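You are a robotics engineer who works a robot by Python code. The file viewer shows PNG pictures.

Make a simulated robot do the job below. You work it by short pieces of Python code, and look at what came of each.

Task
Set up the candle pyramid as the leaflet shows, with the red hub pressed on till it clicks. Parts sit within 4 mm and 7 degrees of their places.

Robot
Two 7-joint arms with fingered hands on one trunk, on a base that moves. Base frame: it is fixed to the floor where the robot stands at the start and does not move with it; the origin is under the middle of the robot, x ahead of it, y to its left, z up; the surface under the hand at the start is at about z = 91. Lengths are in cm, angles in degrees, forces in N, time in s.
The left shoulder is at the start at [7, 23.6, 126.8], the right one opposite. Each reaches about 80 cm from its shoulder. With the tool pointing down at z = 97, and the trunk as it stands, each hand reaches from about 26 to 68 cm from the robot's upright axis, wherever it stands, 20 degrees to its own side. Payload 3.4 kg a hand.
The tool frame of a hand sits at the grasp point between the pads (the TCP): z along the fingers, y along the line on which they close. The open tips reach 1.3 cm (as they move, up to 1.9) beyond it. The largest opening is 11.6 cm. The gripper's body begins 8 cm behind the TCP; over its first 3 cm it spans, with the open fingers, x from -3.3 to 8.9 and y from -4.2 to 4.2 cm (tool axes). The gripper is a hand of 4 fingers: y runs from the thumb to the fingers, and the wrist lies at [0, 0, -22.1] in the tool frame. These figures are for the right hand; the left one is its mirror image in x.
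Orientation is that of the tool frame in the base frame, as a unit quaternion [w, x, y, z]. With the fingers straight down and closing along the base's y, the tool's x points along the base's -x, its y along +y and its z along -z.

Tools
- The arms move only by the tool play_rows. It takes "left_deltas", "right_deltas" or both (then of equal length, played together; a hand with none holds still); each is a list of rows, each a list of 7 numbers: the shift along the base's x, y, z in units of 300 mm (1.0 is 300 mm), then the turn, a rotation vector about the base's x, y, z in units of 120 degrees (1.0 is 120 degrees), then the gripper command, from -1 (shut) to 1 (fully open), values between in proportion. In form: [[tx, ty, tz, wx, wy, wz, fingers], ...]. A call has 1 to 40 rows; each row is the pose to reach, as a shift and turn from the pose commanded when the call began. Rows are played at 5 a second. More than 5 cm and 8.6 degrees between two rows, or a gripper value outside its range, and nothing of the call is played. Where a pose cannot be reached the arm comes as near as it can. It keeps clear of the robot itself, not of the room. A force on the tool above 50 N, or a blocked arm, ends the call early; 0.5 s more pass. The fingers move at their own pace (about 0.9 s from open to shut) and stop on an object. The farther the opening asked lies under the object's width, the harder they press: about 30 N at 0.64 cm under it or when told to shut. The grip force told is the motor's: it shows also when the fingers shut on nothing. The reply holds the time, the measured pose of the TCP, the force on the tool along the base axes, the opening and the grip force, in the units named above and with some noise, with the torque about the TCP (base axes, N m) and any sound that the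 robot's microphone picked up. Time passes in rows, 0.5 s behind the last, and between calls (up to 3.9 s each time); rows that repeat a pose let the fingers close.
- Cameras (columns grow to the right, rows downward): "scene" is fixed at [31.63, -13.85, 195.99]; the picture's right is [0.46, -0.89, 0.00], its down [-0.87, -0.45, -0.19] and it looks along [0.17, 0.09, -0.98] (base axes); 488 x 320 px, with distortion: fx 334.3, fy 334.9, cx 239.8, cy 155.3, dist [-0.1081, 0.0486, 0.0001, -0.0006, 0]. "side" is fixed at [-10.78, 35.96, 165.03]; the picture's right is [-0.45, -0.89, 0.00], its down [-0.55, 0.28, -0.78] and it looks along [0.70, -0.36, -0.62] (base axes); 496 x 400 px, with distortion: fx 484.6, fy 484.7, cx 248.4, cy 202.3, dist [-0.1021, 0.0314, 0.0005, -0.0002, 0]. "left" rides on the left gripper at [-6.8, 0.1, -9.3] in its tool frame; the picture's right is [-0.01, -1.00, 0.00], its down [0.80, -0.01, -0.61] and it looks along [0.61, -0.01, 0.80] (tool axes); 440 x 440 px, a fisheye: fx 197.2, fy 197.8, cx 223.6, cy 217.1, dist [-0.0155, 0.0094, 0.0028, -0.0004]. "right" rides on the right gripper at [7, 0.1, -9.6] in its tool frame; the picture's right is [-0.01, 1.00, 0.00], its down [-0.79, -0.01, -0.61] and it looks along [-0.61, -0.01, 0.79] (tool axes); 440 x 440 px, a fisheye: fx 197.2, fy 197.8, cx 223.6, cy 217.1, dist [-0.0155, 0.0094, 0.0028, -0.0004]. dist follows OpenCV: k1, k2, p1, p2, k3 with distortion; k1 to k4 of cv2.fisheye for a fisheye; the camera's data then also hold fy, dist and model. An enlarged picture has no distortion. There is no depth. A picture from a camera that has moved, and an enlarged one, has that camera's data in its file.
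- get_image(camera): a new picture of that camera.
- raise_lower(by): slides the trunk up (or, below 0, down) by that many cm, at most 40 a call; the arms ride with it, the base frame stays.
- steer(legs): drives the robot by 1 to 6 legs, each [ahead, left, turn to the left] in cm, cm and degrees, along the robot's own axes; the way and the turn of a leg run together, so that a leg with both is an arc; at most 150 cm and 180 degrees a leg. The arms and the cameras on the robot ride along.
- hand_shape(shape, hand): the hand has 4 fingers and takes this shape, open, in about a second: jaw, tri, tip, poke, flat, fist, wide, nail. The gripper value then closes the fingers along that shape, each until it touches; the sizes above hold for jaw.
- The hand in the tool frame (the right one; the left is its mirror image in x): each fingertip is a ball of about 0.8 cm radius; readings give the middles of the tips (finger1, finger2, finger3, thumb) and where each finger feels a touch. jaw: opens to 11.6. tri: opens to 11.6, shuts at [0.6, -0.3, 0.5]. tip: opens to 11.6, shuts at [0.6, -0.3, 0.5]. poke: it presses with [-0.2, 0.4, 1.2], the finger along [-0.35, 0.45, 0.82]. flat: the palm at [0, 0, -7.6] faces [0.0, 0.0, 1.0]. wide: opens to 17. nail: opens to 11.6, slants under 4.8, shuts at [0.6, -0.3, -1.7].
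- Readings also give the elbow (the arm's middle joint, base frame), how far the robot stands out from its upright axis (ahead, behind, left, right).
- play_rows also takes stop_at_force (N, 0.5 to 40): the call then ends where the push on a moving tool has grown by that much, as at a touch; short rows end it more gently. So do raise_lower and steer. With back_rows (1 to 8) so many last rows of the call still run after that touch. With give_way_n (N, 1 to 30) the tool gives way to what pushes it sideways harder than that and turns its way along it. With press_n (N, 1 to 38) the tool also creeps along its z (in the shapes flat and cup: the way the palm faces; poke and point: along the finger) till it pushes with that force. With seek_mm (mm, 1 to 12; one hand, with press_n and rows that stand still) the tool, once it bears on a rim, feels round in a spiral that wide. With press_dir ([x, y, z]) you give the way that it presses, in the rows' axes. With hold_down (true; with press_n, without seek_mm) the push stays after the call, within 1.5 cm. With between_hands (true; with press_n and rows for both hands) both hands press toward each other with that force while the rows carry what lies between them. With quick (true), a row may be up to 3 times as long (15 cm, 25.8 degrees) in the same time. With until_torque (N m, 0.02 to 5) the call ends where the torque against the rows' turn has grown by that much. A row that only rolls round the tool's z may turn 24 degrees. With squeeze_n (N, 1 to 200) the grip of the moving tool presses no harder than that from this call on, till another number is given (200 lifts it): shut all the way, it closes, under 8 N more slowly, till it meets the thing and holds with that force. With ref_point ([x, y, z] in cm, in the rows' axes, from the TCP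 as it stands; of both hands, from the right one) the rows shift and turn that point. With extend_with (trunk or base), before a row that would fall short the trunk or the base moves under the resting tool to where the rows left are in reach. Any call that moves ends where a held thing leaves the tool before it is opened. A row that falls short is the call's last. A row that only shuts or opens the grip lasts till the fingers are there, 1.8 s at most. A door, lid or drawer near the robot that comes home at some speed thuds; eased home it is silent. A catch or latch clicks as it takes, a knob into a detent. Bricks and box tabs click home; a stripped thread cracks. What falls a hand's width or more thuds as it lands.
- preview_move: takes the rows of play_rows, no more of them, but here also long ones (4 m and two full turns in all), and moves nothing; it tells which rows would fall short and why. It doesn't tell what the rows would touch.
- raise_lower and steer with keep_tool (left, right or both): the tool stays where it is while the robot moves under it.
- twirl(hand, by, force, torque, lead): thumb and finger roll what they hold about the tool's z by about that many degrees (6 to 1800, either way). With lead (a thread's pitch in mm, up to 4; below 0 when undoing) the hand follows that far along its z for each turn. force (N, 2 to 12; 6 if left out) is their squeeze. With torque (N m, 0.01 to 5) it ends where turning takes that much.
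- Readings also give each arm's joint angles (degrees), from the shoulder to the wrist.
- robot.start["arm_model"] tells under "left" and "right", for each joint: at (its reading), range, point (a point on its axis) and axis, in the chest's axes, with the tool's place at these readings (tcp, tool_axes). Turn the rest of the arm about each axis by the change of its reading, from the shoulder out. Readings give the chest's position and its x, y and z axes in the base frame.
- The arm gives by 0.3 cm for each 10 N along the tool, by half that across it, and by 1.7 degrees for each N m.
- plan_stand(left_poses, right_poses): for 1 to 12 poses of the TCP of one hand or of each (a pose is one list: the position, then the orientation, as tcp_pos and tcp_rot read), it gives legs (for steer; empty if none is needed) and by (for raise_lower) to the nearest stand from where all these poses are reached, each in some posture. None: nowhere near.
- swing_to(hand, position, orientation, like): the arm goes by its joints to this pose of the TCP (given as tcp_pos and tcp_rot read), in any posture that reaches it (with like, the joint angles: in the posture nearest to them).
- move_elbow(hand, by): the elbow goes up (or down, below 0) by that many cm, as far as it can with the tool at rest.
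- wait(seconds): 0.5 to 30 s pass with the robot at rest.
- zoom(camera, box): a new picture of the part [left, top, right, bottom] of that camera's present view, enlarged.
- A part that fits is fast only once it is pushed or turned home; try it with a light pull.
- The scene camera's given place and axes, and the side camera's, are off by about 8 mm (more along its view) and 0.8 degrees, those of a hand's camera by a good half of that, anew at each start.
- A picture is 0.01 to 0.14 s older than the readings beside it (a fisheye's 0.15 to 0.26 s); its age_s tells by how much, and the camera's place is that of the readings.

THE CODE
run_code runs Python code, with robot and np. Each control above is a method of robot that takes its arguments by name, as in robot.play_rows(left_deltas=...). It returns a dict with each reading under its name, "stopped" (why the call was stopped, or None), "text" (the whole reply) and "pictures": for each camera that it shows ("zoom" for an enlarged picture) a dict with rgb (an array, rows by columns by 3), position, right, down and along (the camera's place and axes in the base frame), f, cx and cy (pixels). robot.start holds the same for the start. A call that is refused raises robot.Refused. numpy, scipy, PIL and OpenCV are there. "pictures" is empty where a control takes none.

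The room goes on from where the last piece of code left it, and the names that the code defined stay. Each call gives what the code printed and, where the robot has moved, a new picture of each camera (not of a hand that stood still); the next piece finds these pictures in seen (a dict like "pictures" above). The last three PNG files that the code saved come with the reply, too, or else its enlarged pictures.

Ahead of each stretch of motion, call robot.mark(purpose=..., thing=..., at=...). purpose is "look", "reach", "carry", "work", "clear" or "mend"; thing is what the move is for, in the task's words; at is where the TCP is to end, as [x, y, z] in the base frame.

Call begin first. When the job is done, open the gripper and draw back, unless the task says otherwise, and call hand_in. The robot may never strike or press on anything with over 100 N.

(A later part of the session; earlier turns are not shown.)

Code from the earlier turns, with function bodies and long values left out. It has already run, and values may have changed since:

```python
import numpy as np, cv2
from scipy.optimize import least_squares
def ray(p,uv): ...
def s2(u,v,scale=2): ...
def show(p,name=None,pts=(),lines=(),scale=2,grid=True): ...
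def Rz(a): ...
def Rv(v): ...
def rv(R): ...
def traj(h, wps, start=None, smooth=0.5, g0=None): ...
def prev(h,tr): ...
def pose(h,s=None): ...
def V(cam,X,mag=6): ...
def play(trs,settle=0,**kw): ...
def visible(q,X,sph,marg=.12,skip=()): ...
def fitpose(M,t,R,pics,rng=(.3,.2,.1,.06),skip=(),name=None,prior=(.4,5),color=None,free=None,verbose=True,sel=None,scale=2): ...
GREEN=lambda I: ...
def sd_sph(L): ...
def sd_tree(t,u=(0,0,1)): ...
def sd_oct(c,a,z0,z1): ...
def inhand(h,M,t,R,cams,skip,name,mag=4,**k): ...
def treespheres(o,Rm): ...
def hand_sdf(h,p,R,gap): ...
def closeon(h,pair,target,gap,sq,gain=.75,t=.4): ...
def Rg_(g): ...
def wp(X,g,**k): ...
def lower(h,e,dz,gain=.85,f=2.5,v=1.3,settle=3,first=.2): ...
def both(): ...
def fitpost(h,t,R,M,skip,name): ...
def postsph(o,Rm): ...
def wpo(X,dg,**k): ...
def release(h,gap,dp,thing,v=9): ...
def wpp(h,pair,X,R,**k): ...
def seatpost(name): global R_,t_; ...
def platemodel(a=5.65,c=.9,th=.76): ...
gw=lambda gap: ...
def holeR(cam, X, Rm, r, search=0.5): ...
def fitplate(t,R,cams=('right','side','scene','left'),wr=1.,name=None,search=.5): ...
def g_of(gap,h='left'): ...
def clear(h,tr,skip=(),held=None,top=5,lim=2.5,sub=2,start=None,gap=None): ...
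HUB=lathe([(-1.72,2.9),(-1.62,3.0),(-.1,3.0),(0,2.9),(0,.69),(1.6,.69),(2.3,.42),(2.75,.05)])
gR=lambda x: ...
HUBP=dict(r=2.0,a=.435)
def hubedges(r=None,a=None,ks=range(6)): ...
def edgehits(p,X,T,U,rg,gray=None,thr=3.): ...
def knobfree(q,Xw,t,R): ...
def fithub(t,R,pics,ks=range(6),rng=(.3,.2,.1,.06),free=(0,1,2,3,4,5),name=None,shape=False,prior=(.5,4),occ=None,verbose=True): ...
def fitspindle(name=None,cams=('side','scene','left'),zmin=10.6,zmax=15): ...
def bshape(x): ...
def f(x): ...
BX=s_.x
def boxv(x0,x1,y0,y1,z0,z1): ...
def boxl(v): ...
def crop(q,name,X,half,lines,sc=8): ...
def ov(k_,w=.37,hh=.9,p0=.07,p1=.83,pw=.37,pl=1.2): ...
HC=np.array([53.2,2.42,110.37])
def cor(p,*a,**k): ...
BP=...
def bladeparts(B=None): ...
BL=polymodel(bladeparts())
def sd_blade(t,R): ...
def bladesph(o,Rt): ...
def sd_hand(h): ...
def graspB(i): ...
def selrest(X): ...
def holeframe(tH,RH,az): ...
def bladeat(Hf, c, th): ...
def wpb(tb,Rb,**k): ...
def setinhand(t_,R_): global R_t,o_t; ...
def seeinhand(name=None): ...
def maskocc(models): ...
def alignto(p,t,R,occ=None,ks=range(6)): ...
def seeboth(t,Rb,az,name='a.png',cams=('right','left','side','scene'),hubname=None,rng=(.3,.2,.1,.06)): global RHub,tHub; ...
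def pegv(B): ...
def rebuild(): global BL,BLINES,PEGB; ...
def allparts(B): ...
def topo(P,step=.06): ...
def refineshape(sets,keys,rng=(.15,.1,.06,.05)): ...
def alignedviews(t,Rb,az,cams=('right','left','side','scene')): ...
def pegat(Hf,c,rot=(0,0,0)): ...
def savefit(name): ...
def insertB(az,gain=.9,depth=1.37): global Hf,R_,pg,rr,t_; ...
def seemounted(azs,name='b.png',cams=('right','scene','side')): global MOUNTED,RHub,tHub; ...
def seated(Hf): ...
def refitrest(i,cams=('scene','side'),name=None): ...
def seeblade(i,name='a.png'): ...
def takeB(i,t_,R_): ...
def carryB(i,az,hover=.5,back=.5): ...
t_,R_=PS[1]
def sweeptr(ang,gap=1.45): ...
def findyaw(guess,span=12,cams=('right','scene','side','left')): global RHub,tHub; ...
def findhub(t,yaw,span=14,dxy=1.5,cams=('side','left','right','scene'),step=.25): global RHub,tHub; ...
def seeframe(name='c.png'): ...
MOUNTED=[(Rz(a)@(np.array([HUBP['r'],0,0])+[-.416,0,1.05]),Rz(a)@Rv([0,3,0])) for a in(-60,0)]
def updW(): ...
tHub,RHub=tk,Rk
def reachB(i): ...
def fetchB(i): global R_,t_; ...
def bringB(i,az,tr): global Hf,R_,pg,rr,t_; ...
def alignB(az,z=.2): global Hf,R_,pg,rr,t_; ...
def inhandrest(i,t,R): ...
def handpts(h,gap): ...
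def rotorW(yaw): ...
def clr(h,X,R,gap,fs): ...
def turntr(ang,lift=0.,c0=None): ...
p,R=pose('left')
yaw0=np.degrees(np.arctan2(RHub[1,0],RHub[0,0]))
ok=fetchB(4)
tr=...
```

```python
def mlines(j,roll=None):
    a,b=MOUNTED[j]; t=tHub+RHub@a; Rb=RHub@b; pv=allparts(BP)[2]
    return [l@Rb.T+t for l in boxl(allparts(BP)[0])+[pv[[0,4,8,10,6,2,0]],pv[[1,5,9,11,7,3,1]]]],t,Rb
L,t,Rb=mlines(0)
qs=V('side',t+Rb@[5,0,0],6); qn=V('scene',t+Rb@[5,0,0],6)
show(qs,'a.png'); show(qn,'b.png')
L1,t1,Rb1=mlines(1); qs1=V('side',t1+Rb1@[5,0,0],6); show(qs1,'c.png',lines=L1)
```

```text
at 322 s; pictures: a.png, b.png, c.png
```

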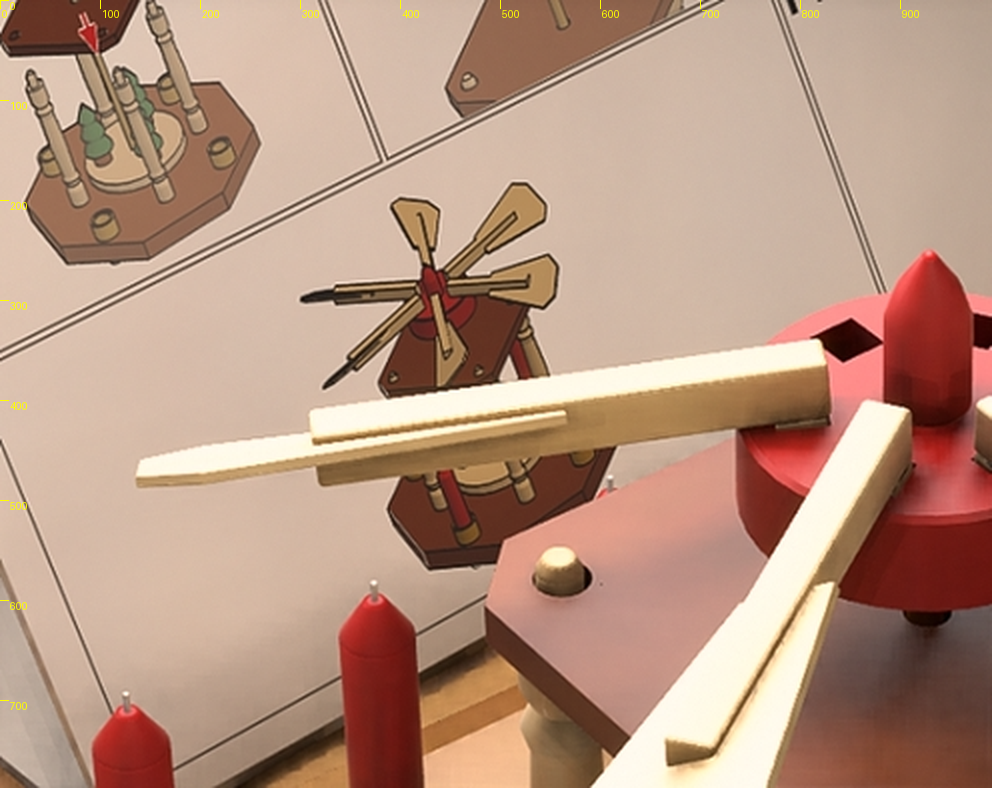

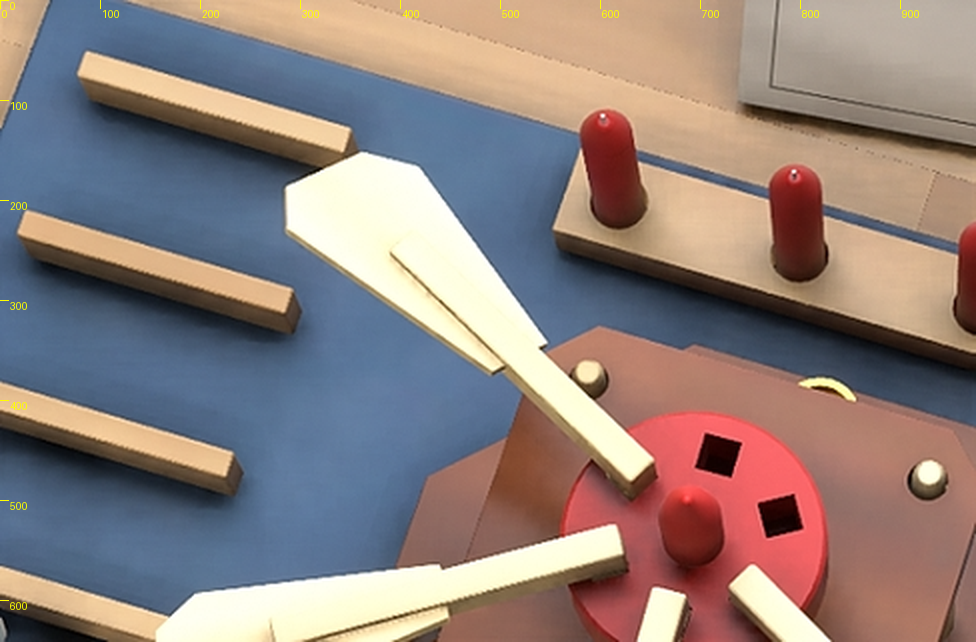

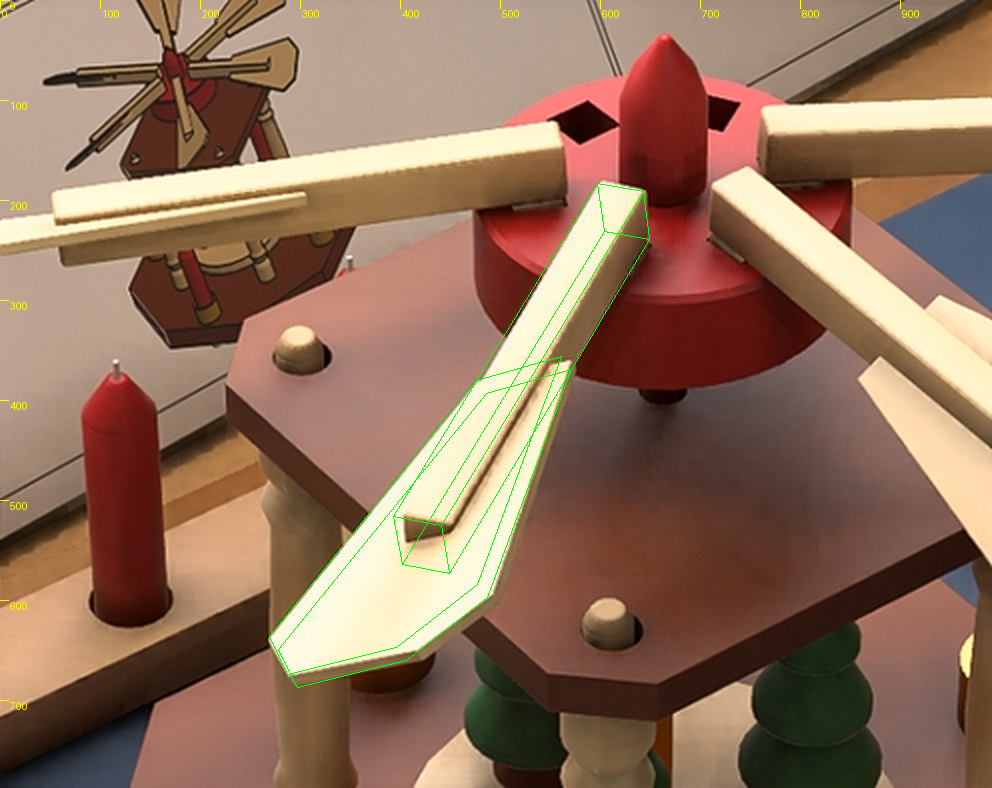

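```python
qn1=V('scene',t1+Rb1@[5,0,0],6); show(qn1,'a.png')
CL0=[(qn,dict(WF=(287,230),TF=(285,188),TN=(362,153),WN=(419,166),RN=(546,346),RF=(494,371),TOF=(391,252),TIF=(628,484),TIN=(655,460))),
     (qs,dict(TON=(311,409),TIN=(822,340),TIF=(827,366),TN=(139,461),TF=(136,479),WN=(203,446),WF=(195,476),RF=(565,412)))]
CL1=[(qs1,dict(TIN=(603,181),TIF=(645,190),TON=(405,516),TOF=(452,524),WN=(272,638),TN=(293,676),TF=(415,653),WF=(492,594),RF=(571,362)))]
def clickfit(CL,t,Rb):
    sh=bshape(BX[:14])
    def f(x):
        out=[]
        for q,D in CL:
            qq=cor(q)
            for n,uv in D.items():
                X=t+x[:3]+Rb@Rv(x[3:])@np.array(sh[n],float); dr=ray(qq,s2(*uv)); out.append(np.cross(X-qq['position'],dr/np.linalg.norm(dr)))
        return np.concatenate(out+[x[:3]*.1])
    s=least_squares(f,np.zeros(6),loss='soft_l1',f_scale=.03); t_=t+s.x[:3]; R_=Rb@Rv(s.x[3:]); az=np.degrees(np.arctan2(R_[1,0],R_[0,0])); Hf=holeframe(tHub,RHub,az)
    print('end',Hf[1].T@(t_-Hf[0]),'rot',rv(Hf[1].T@R_),'rms %.3f'%np.sqrt(np.mean(f(s.x)**2))); return t_,R_
clickfit(CL0,t,Rb); clickfit(CL0[:1],t,Rb); clickfit(CL0[1:],t,Rb); clickfit(CL1,t1,Rb1);
```

```text
end [-0.396 -0.041  1.12 ] rot [ 3.84   3.798 -0.162] rms 0.022
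end [-0.373 -0.064  1.062] rot [ 3.671  3.854 -0.07 ] rms 0.022
end [-0.385  0.111  1.231] rot [ 3.937  3.938 -0.438] rms 0.018
end [-0.663 -0.084  0.899] rot [ 3.678  3.475 -0.237] rms 0.020
at 322 s; pictures: a.png
```

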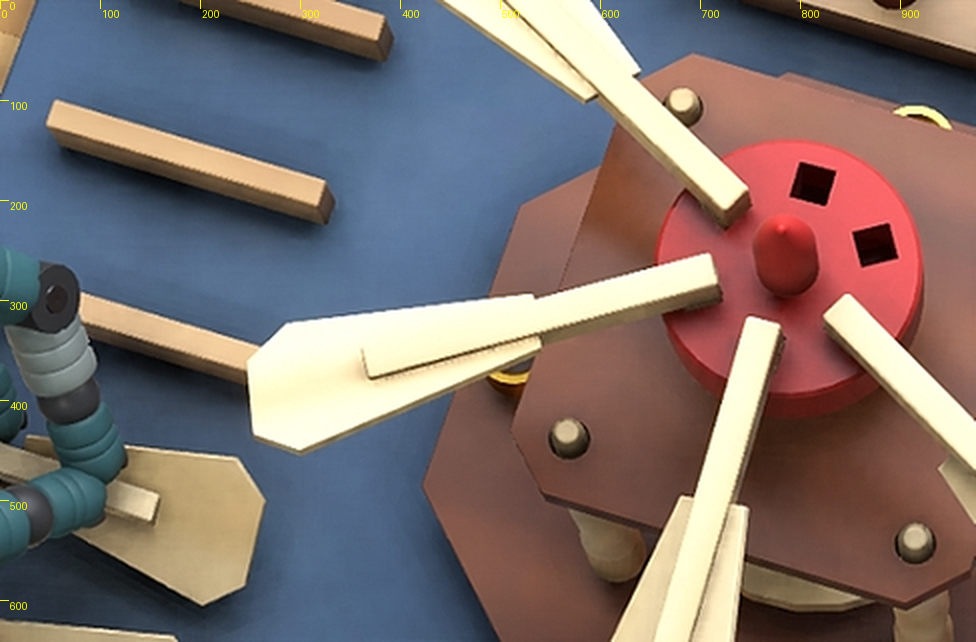

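```python
for j in range(4):
    a,b=MOUNTED[j]; y=round(np.degrees(np.arctan2(b[1,0],b[0,0]))/60)*60; MOUNTED[j]=(Rz(y)@[HUBP['r']-.39,-.04,1.07],Rz(y)@Rv([3,3.6,0]))
tHub[2]=110.38; updW(); tr,Hf=carryB(4,-48,back=1.5)
bringB(4,-48,tr)
```

```text
clearance (23 rows): held/knob 0.6@18, held/mat 0.7@0, held/hub 0.7@22, held/M3 1.1@22, held/B5 1.3@2, B/mat 1.5@0, B/B5 1.6@0, A/B5 1.8@0, held/M1 1.9@8
t 328.3 left stopped:  | pos [57.04, -2.11, 114.14] F [0.01, -0.06, -0.04] T [0.0, 0.01, -0.02] gap 0.0 grip 7.2
  q [89.8, 22.4, -78.5, 85.1, -97.7, 72.6, -74.6] elbow [33.21, 31.46, 127.77] chest z 127.18
  | left_touch: [-, [1.94, 0.49, 0.4], [1.94, -0.25, 0.4], -]
  est [ 57.015  -2.048 114.16 ] est-aim [-0.02  -0.023 -0.025] rot err [ 0.107  0.247 -0.082]
pnp right 8 [-0.021 -0.023  0.019 -0.01   0.109 -0.028] max res 0.5
  located [ 50.887 -13.867 115.259] -aim [-0.016  0.052 -0.011] [ 0.181 -0.105 -0.252]
pnp left 3 [ 0.006 -0.012  0.046 -0.04  -0.035  0.058] max res 0.8
  located [ 57.021  -2.061 114.206] -aim [-0.013 -0.035  0.02 ] [ 0.068  0.212 -0.024]
hub [ 53.213   2.416 110.371] axis [-0.     0.012  1.   ] yaw 131.40 r,a 1.997 0.425 n [23, 22, 27, 0] med [0.005, 0.005, 0.009, None]
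fit [ 54.227   1.21  113.164] axis [0.018 0.019 1.   ] tilt 1.5 n [130, 159, 90, 138, 232] med [0.007, 0.006, 0.009, 0.009, 0.009]
peg end in hole frame [ 0.02  -0.094  0.493] rot [-1.03   0.388  0.74 ] | pinch in blade [ 2.89  -0.148 -0.299]
at 328 s; pictures: scene, left, side, a.png, b.png
```

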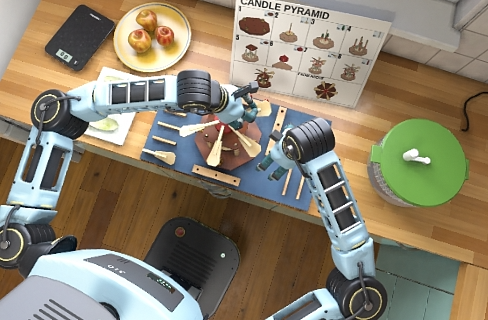

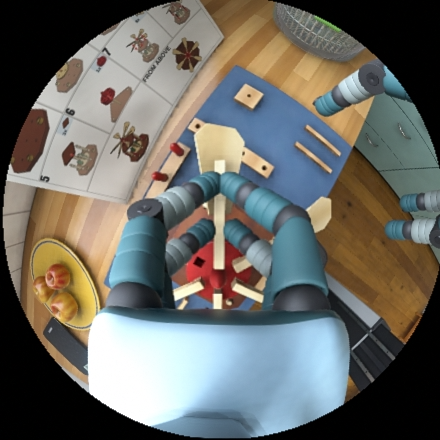

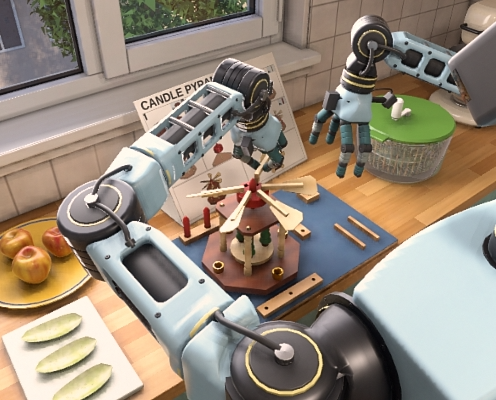

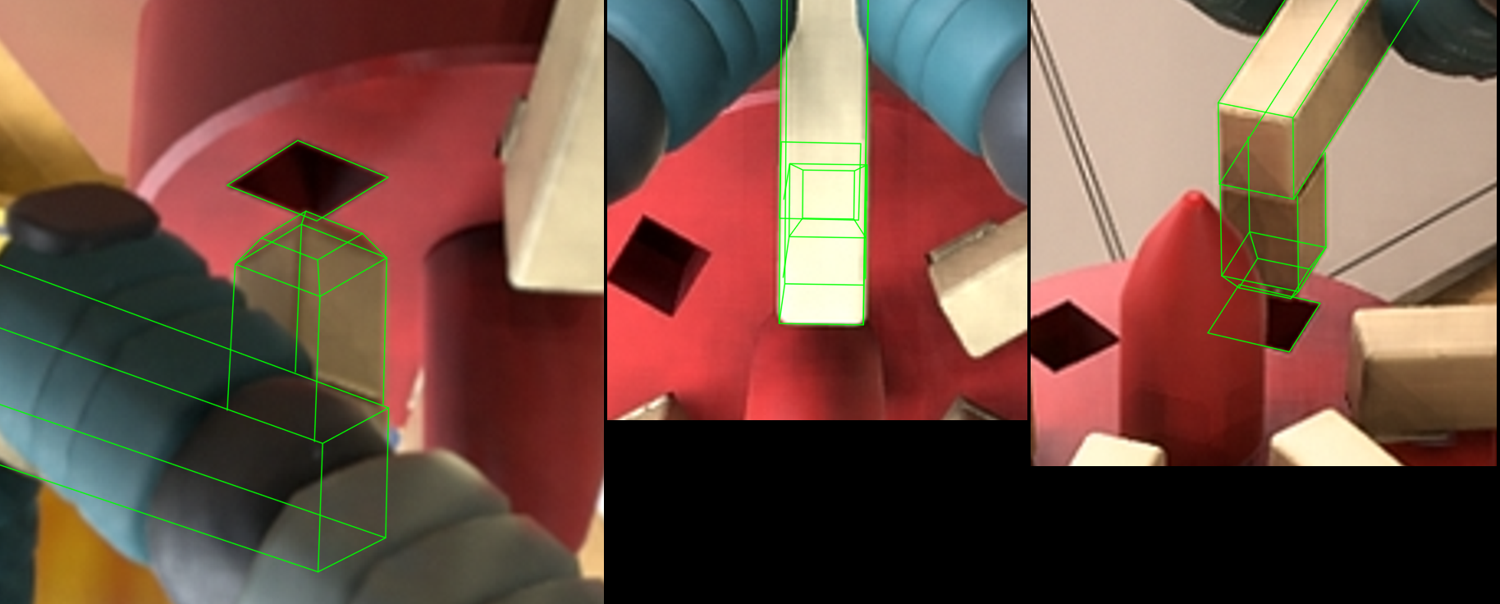

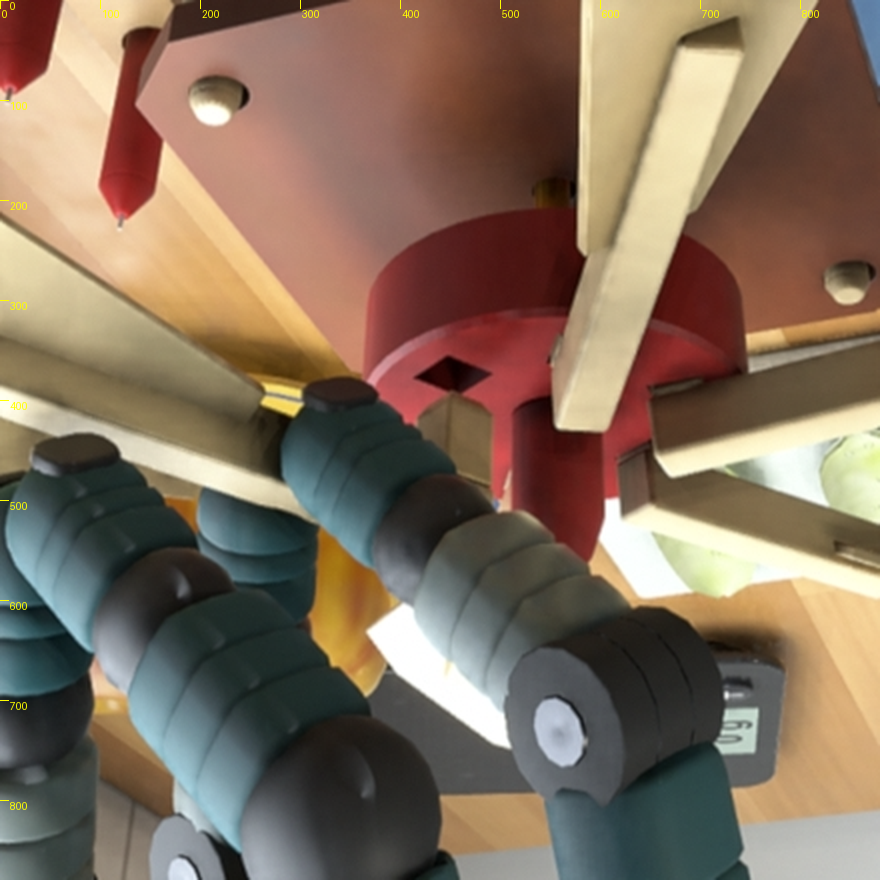

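```python
RHub=Rz(np.degrees(np.arctan2(RHub[1,0],RHub[0,0]))); Hf=holeframe(tHub,RHub,-48); pg=Hf[1].T@(t_+R_@PEGB-Hf[0]); rr=rv(Hf[1].T@R_); print(pg,rr)
_fithub=fithub
def fithub(t,R,pics,**k):
    if len(MOUNTED)>=4: k['prior']=(.3,.4); k['free']=(0,1,2,5); k['prior']=(.3,3); R=Rz(np.degrees(np.arctan2(R[1,0],R[0,0])))
    return _fithub(t,R,pics,**k)
r=insertB(-48,depth=1.42)
if pg[2]<-1.1 and np.abs(rr).max()<5:
    seated(Hf); r=release('left',2.0,[0,0,4.2],'fifth blade'); both(); seemounted([4],'b.png'); updW()
    tr=reachB(5); pr_=prev('left',tr)
```

```text
[ 0.016 -0.09   0.512] [-1.491 -0.15   0.731]
t 331.1 left stopped:  | pos [56.9, -2.05, 112.29] F [0.32, -0.47, 1.06] T [0.04, 0.01, 0.0] gap 0.0 grip 7.4
  q [88.4, 22.7, -80.0, 86.2, -99.7, 71.1, -74.5] elbow [33.28, 31.63, 126.93] chest z 127.18
  | left_touch: [-, [1.89, 0.45, 0.4], [1.85, -0.25, 0.47], -]
  est [ 56.945  -2.068 112.278] est-aim [-0.04   0.015  0.016] rot err [-0.007  0.152  0.111]
pnp right 8 [-0.028 -0.024  0.015 -0.014  0.087 -0.033] max res 0.3
  located [ 50.871 -13.884 115.255] -aim [-0.032  0.036 -0.015] [ 0.179 -0.128 -0.26 ]
pnp left 4 [-0.034  0.077  0.033  0.087  0.042  0.041] max res 1.2
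  located [ 56.911  -1.991 112.311] -aim [-0.075  0.091  0.049] [0.079 0.194 0.153]
hub [ 53.112   2.459 110.364] axis [0. 0. 1.] yaw 131.71 r,a 1.997 0.425 n [0, 24, 17, 0] med [None, 0.006, 0.003, None]
fit [ 54.181   1.306 111.376] axis [ 0.034 -0.018  0.999] tilt 2.2 n [137, 51, 208] med [0.005, 0.015, 0.006]
peg end in hole frame [-0.076  0.    -1.284] rot [-0.78   2.048  0.129] | pinch in blade [ 2.872 -0.16  -0.287]
clearance (4 rows): B/M4 0.5@0, B/M3 0.9@0, A/M4 0.9@0, B/hub 1.0@0
t 333.4 left stopped:  | pos [56.97, -2.0, 116.41] F [0.2, 0.4, -0.4] T [0.02, 0.01, 0.01] gap 1.98 grip 0.0
  q [92.2, 21.6, -77.5, 84.2, -96.6, 75.1, -75.3] elbow [33.51, 31.1, 128.84] chest z 127.18
  est [ 56.919  -2.005 116.462] est-aim [ 0.009 -0.014 -0.049] rot err [-0.067  0.082 -0.014]
pnp right 8 [-0.028 -0.022  0.02  -0.019  0.097 -0.035] max res 0.5
  located [ 50.875 -13.876 115.261] -aim [-0.029  0.043 -0.009] [ 0.172 -0.119 -0.26 ]
pnp left 4 [ 0.027  0.012 -0.031  0.121 -0.038  0.03 ] max res 0.8
  located [ 56.946  -1.992 116.431] -aim [ 0.036 -0.001 -0.08 ] [0.055 0.044 0.016]
hub [ 53.214   2.377 110.381] axis [0. 0. 1.] yaw 132.30 r,a 1.997 0.425 n [9, 0, 20] med [0.005, None, 0.004]
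blade 4 az -47.7 top end in hole frame [-0.426  0.008  1.054] rot [ 0.872  3.115 -0.643]
clearance (18 rows): B/B5 1.1@17, B/knob 1.5@2, A/B5 1.9@17
18 rows; every row is in reach
at 333 s; pictures: scene, left, side, a.png, b.png
```

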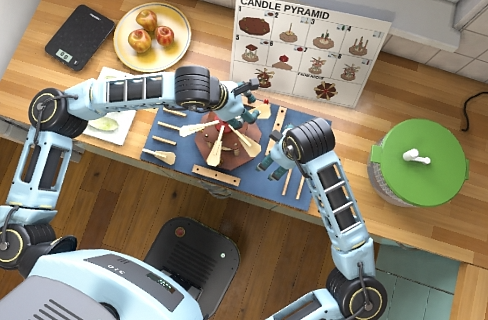

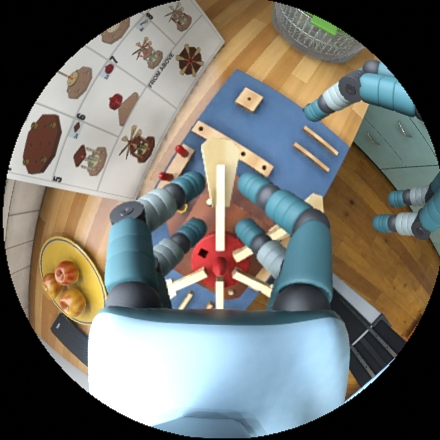

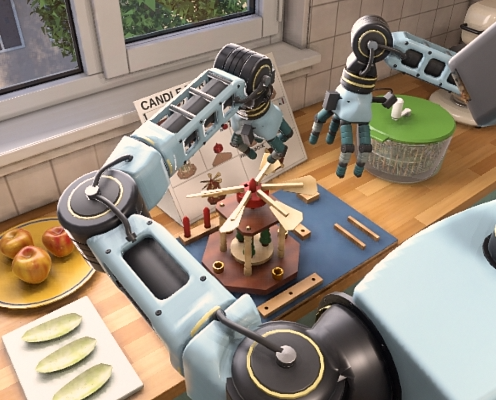

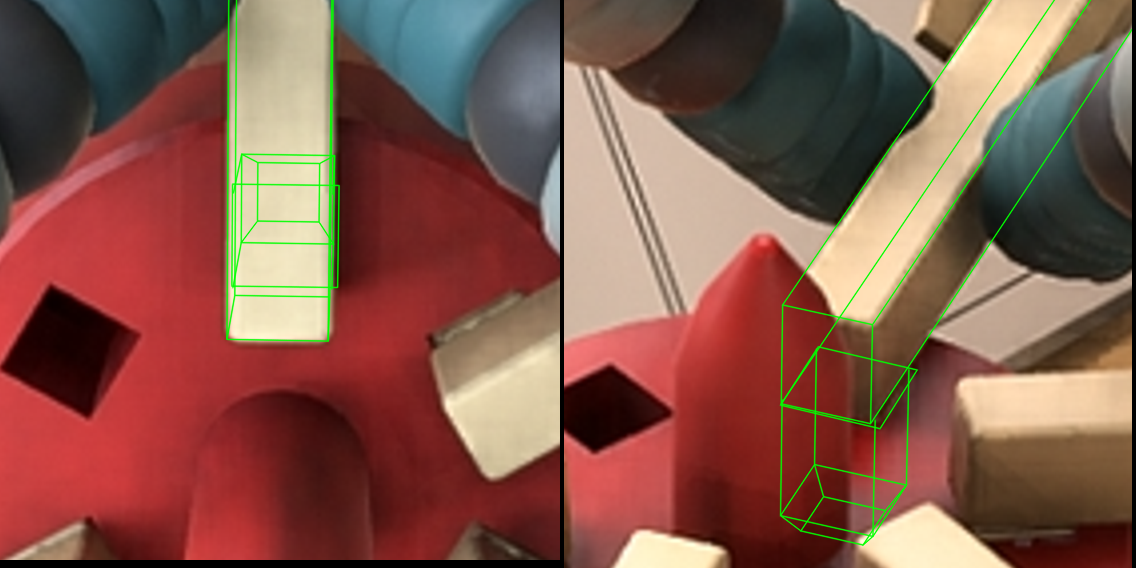

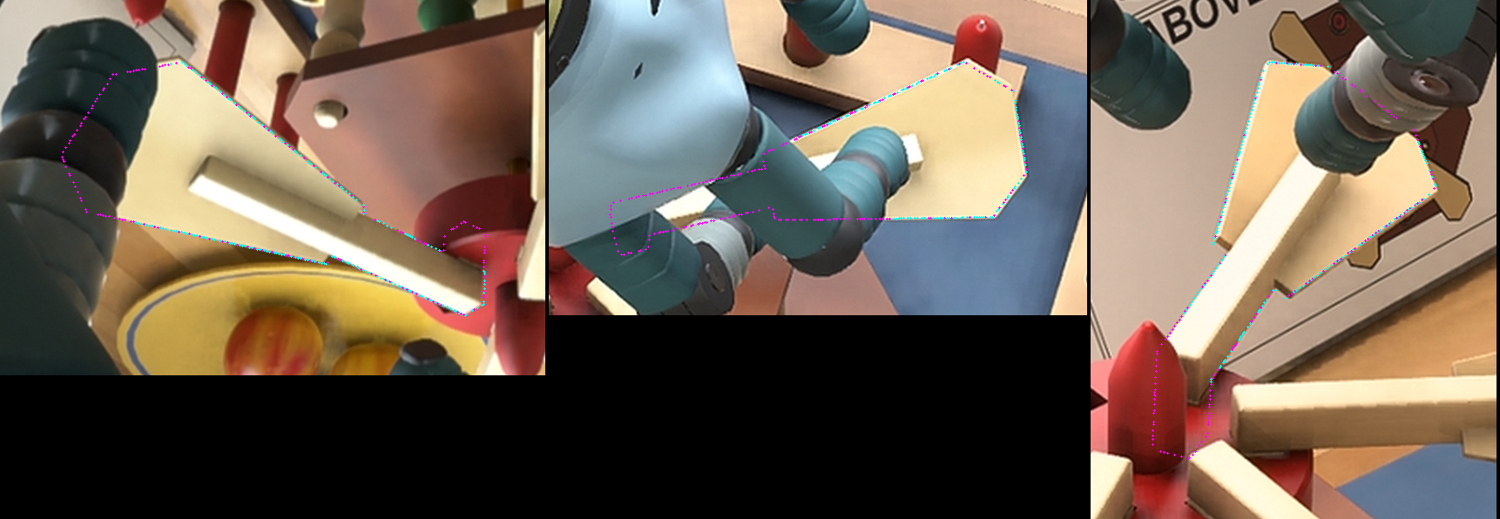

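```python
ok=fetchB(5)
cams=('right','scene','side'); pics=[V(cm,HC+[0,0,.5],6) for cm in cams]
occ=maskocc([(BL,tHub+RHub@a,RHub@b) for a,b in MOUNTED])
tHub,RHub=fithub(tHub,RHub,pics,occ=occ,name='c.png'); savefit('c.png'); updW()
tS,RS=fitpose(HUB,tHub,np.eye(3),pics,skip=['hub','knob','plate'],rng=(.15,.1,.06),free=[0,1,2]); print(tS-tHub)
if ok: tr,Hf=carryB(5,12,back=1.); pr_=prev('left',tr); print(Hf[0])
```

```text
clearance (18 rows): B/B5 1.1@17, B/knob 1.5@2, A/B5 1.9@17
t 338.4 left stopped:  | pos [38.38, 19.67, 97.27] F [0.01, 0.33, 0.35] T [0.02, 0.0, -0.01] gap 2.01 grip 0.1
  q [59.7, 78.5, -78.0, 125.6, -88.6, 56.7, -128.6] elbow [14.26, 49.92, 123.53] chest z 127.27
  est [38.353 19.758 97.269] est-aim [ 0.097 -0.103  0.036] rot err [-0.123 -0.046 -0.041]
pnp left 2 [-0.01   0.045 -0.014  0.007  0.002  0.012] max res 0.7
  located [38.342 19.803 97.255] -aim [ 0.086 -0.059  0.023] [-0.115 -0.045 -0.029]
fit [37.58  23.859 94.529] axis [0. 0. 1.] tilt 0.0 n [316] med [0.007]
pinch in blade [2.668 0.046 1.451] rot [ 0.024 -0.121 -0.029]
t 340.8 left stopped:  | pos [38.26, 19.73, 95.48] F [0.12, 0.03, 0.01] T [0.03, 0.02, -0.01] gap 0.03 grip 7.1
  q [57.7, 77.5, -79.3, 124.2, -90.6, 54.4, -129.2] elbow [14.42, 49.39, 123.05] chest z 127.27
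  | left_touch: [-, [1.95, 0.37, 0.45], [1.81, -0.46, 0.47], -]
  est [38.289 19.779 95.505] est-aim [-0.019  0.01  -0.03 ] rot err [-0.012 -0.039 -0.001]
  tips [[-1.8, 0.75, 0.43], [1.94, 0.98, 0.49], [1.9, -1.0, 0.52], [-1.92, -0.61, 0.43]]
pnp left 2 [ 0.023 -0.013  0.01  -0.014 -0.008  0.043] max res 0.3
  located [38.313 19.766 95.515] -aim [ 0.004 -0.003 -0.02 ] [-0.026 -0.046  0.042]
fit [37.917 23.91  94.74 ] axis [-0.136 -0.036  0.99 ] tilt 8.1 n [176] med [0.007]
pinch in blade [ 2.725 -0.084 -0.419] rot [-7.943 -1.266  6.586]
fit [37.938 23.955 94.68 ] axis [-0.033 -0.002  0.999] tilt 1.9 n [233] med [0.008]
pinch in blade [ 2.755 -0.04  -0.44 ] rot [-1.806 -0.044  6.958]
hub [ 53.201   2.391 110.39 ] axis [0. 0. 1.] yaw 132.35 r,a 1.997 0.425 n [5, 24, 18] med [0.009, 0.005, 0.004]
fit [ 53.216   2.395 110.371] axis [0. 0. 1.] tilt 0.0 n [109, 85, 96] med [0.012, 0.014, 0.011]
[ 0.015  0.004 -0.019]
clearance (22 rows): held/mat 0.7@0, held/hub 0.7@21, held/knob 0.8@17, held/M0 1.0@21, held/M4 1.0@21, B/mat 1.4@0, B/hub 1.9@21, B/M0 2.1@21, B/M4 2.2@21
22 rows; every row is in reach
[ 55.152   2.818 110.39 ]
at 341 s; pictures: scene, left, side, b.png, a.png, c.png
```

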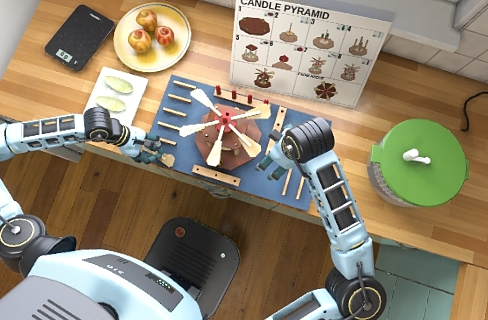

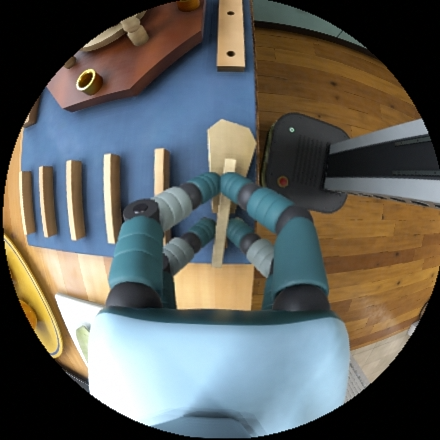

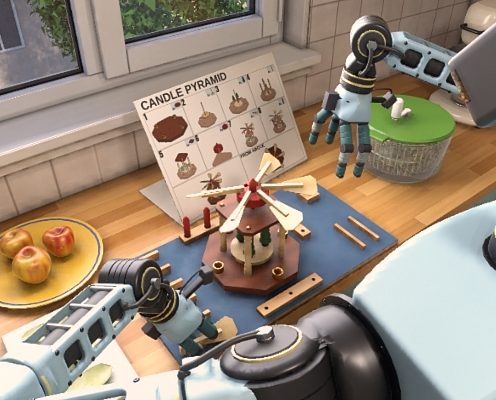

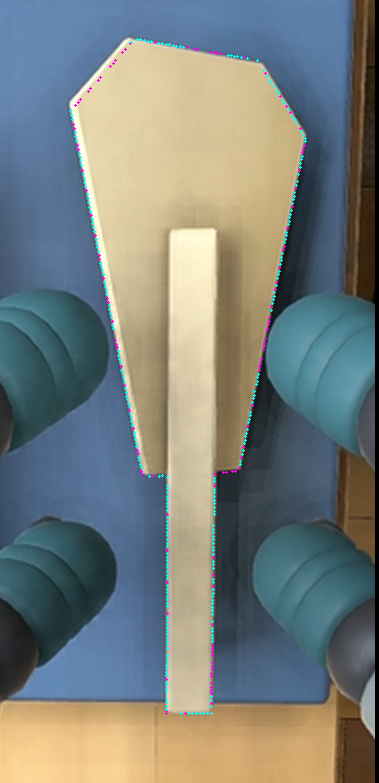

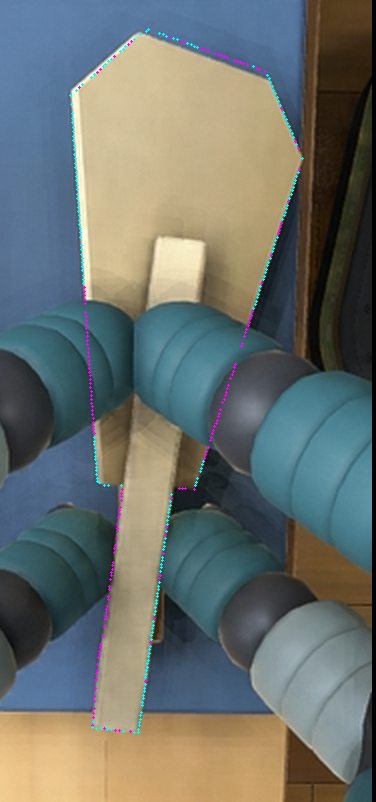

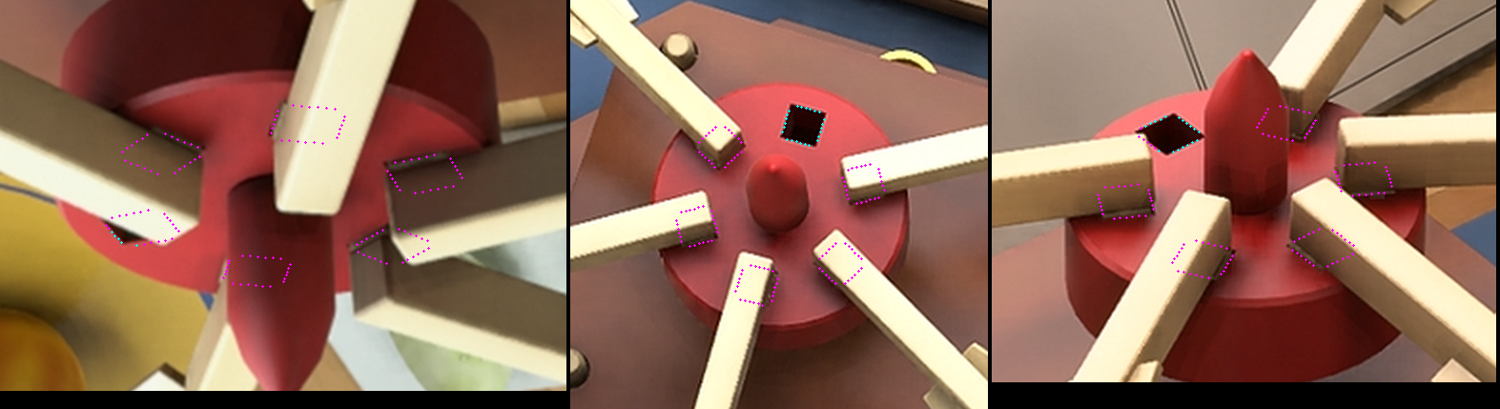

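```python
TREF=tS.copy()
_alignto=alignto
def alignto(p,t,R,occ=None,ks=range(6)):
    a=_alignto(p,t,R,occ,ks) if p['cam'] in('side','scene') else None
    if a is not None or p['cam']=='scene': return a
    tf,_=fitpose(HUB,TREF,np.eye(3),[p],skip=['hub','knob','plate','rhand'],rng=(.2,.15,.1,.06),free=[0,1,2],prior=(.15,1),verbose=False)
    q=dict(cor(p)); a=TREF-q['position']; b=tf-q['position']; a/=np.linalg.norm(a); b/=np.linalg.norm(b); Q=Rv(np.degrees(np.cross(b,a)))
    print('  outline shift',p['cam'],(tf-TREF)-a*((tf-TREF)@a))
    return dict(p,q=dict(q,right=Q@q['right'],down=Q@q['down'],along=Q@q['along']))
HKEEP=(tHub.copy(),RHub.copy()); _fithub2=fithub
def fithub(t,R,pics,**k): return HKEEP[0].copy(),HKEEP[1].copy()
bringB(5,12,tr)
```

```text
t 346.8 left stopped:  | pos [58.68, 3.77, 113.98] F [-0.31, -0.14, -0.2] T [-0.01, -0.01, 0.01] gap 0.08 grip 7.4
  q [92.6, 16.3, -81.4, 84.6, -117.5, 93.2, -11.0] elbow [33.82, 28.73, 128.33] chest z 126.82
  | left_touch: [-, [1.84, 0.37, 0.37], [1.79, -0.45, 0.49], -]
  est [ 58.743   3.701 114.054] est-aim [-0.08   0.047 -0.004] rot err [ 0.211 -0.141 -0.385]
pnp right 8 [-0.077 -0.018  0.08  -0.015  0.075  0.008] max res 0.4
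  located [ 50.897 -13.89  115.247] -aim [-0.006  0.03  -0.023] [ 0.2   -0.09  -0.239]
pnp left 3 [-0.046 -0.079 -0.013 -0.045  0.089 -0.099] max res 0.7
  located [ 58.698   3.622 114.042] -aim [-0.125 -0.032 -0.017] [ 0.166 -0.053 -0.484]
  outline shift right [ 0.002 -0.017 -0.031]
  outline shift left [ 0.039  0.039 -0.02 ]
fit [ 54.627   2.675 113.23 ] axis [-0.006 -0.021  1.   ] tilt 1.3 n [162, 157, 96, 107, 213] med [0.008, 0.009, 0.029, 0.008, 0.008]
peg end in hole frame [-0.088  0.016  0.563] rot [ 1.102 -0.615 -0.007] | pinch in blade [ 2.764 -0.012 -0.546]
at 347 s; pictures: scene, left, side, a.png, b.png
```

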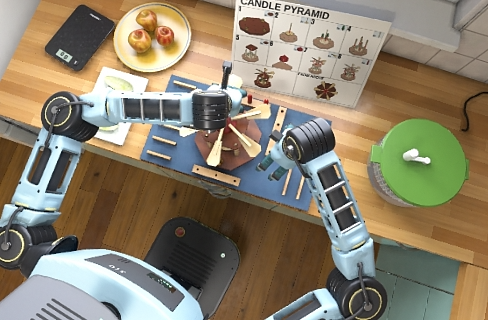

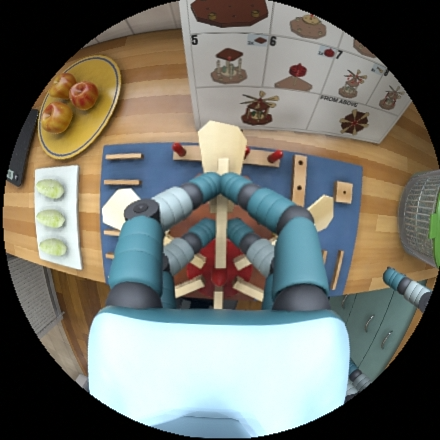

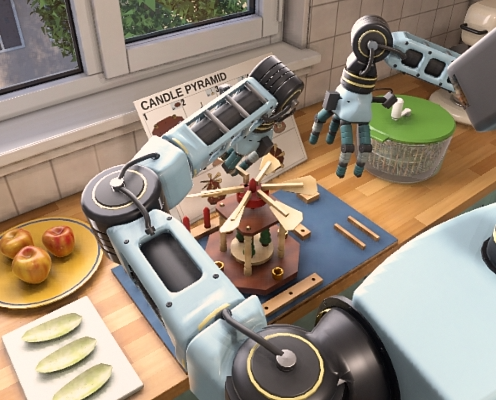

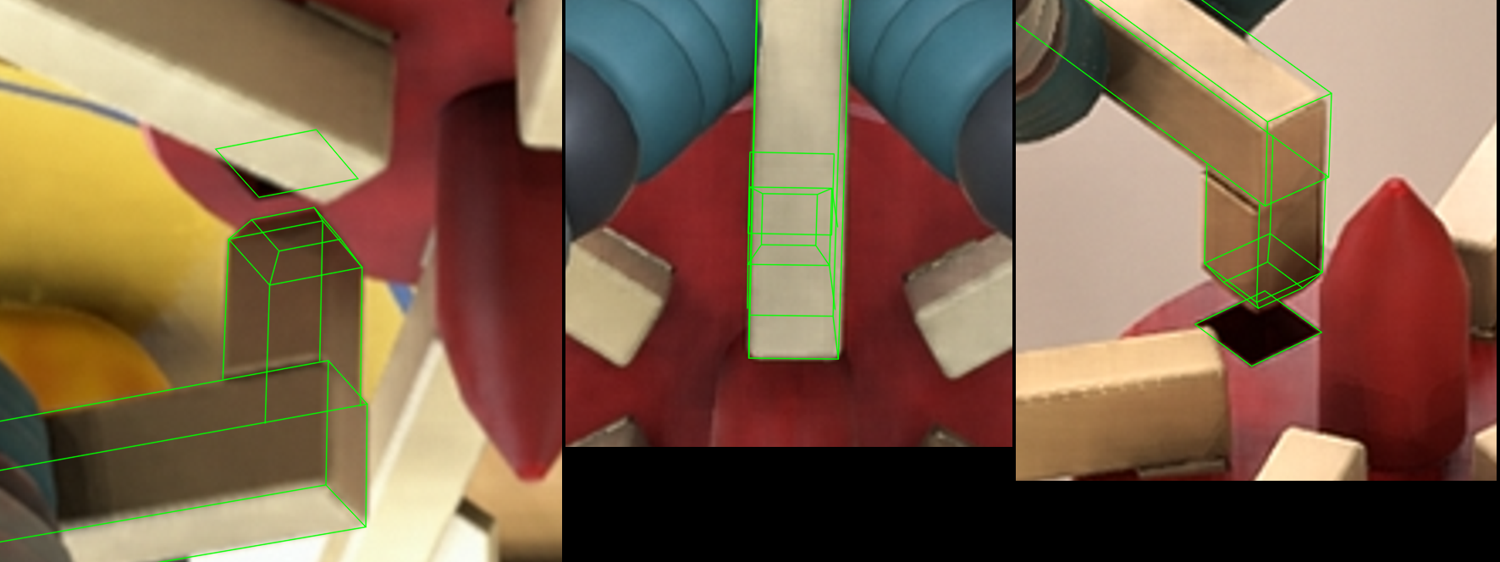

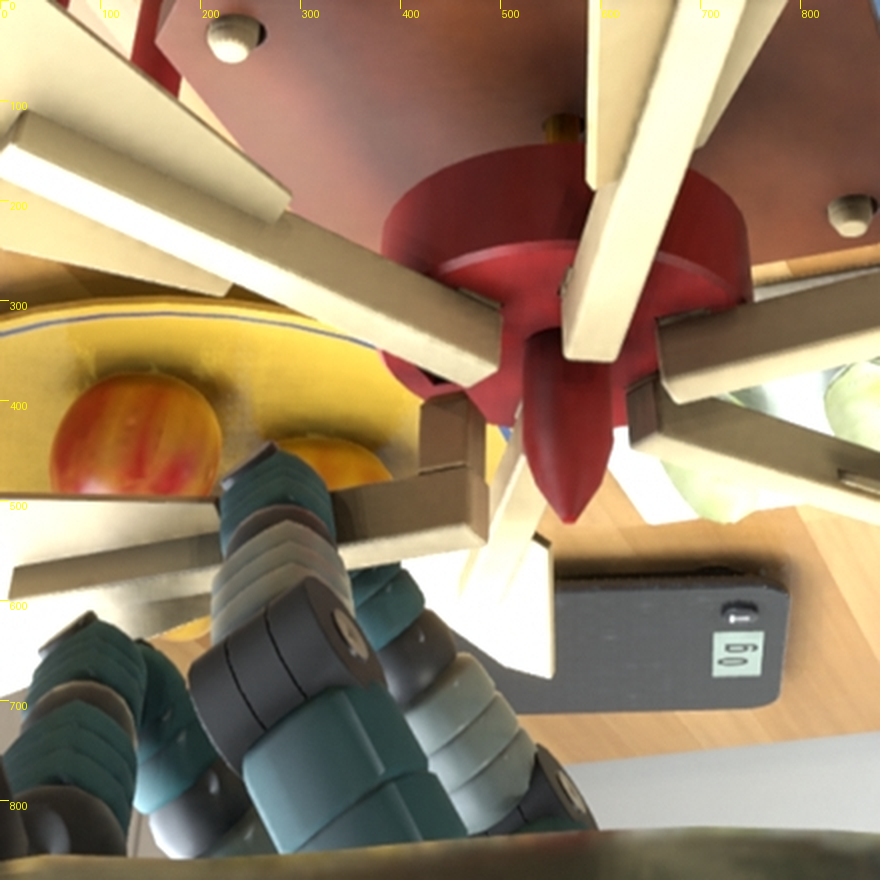

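```python
R_=R_@Rv([-1,.5,0]); t_=Hf[0]+Hf[1]@(pg+[.01,.01,-.02])-R_@PEGB; pg=Hf[1].T@(t_+R_@PEGB-Hf[0]); rr=rv(Hf[1].T@R_)
r=insertB(12,depth=1.42); show(V('side',Hf[0]+[0,0,.5],6),'b.png')
```

```text
t 349.5 left stopped:  | pos [58.79, 3.72, 112.09] F [0.72, -0.19, 1.16] T [0.01, 0.01, 0.03] gap 0.08 grip 7.8
  q [90.9, 16.5, -82.7, 85.0, -118.9, 91.4, -10.2] elbow [33.87, 28.71, 127.66] chest z 126.82
  | left_touch: [-, [1.95, 0.43, 0.36], [1.81, -0.34, 0.53], -]
  est [ 58.773   3.66  112.074] est-aim [-0.002  0.04   0.002] rot err [ 0.124 -0.067 -0.021]
pnp right 8 [-0.086 -0.006  0.086 -0.005  0.073  0.015] max res 0.4
  located [ 50.888 -13.887 115.249] -aim [-0.015  0.032 -0.021] [ 0.209 -0.092 -0.234]
pnp left 3 [ 0.003  0.009  0.012 -0.021 -0.021  0.008] max res 0.6
  located [ 58.776   3.669 112.086] -aim [0.    0.049 0.015] [ 0.103 -0.088 -0.012]
  outline shift right [-0.067  0.002 -0.012]
  outline shift left [ 0.038  0.069 -0.026]
  outline shift side [-0.068 -0.014 -0.07 ]
fit [ 54.746   2.702 111.434] axis [ 0.025 -0.007  1.   ] tilt 1.5 n [118, 146, 74, 99, 210] med [0.013, 0.006, 0.011, 0.011, 0.009]
peg end in hole frame [-0.043  0.    -1.247] rot [ 0.683  1.327 -0.073] | pinch in blade [ 2.748  0.023 -0.613]
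at 350 s; pictures: scene, left, side, a.png, b.png
```

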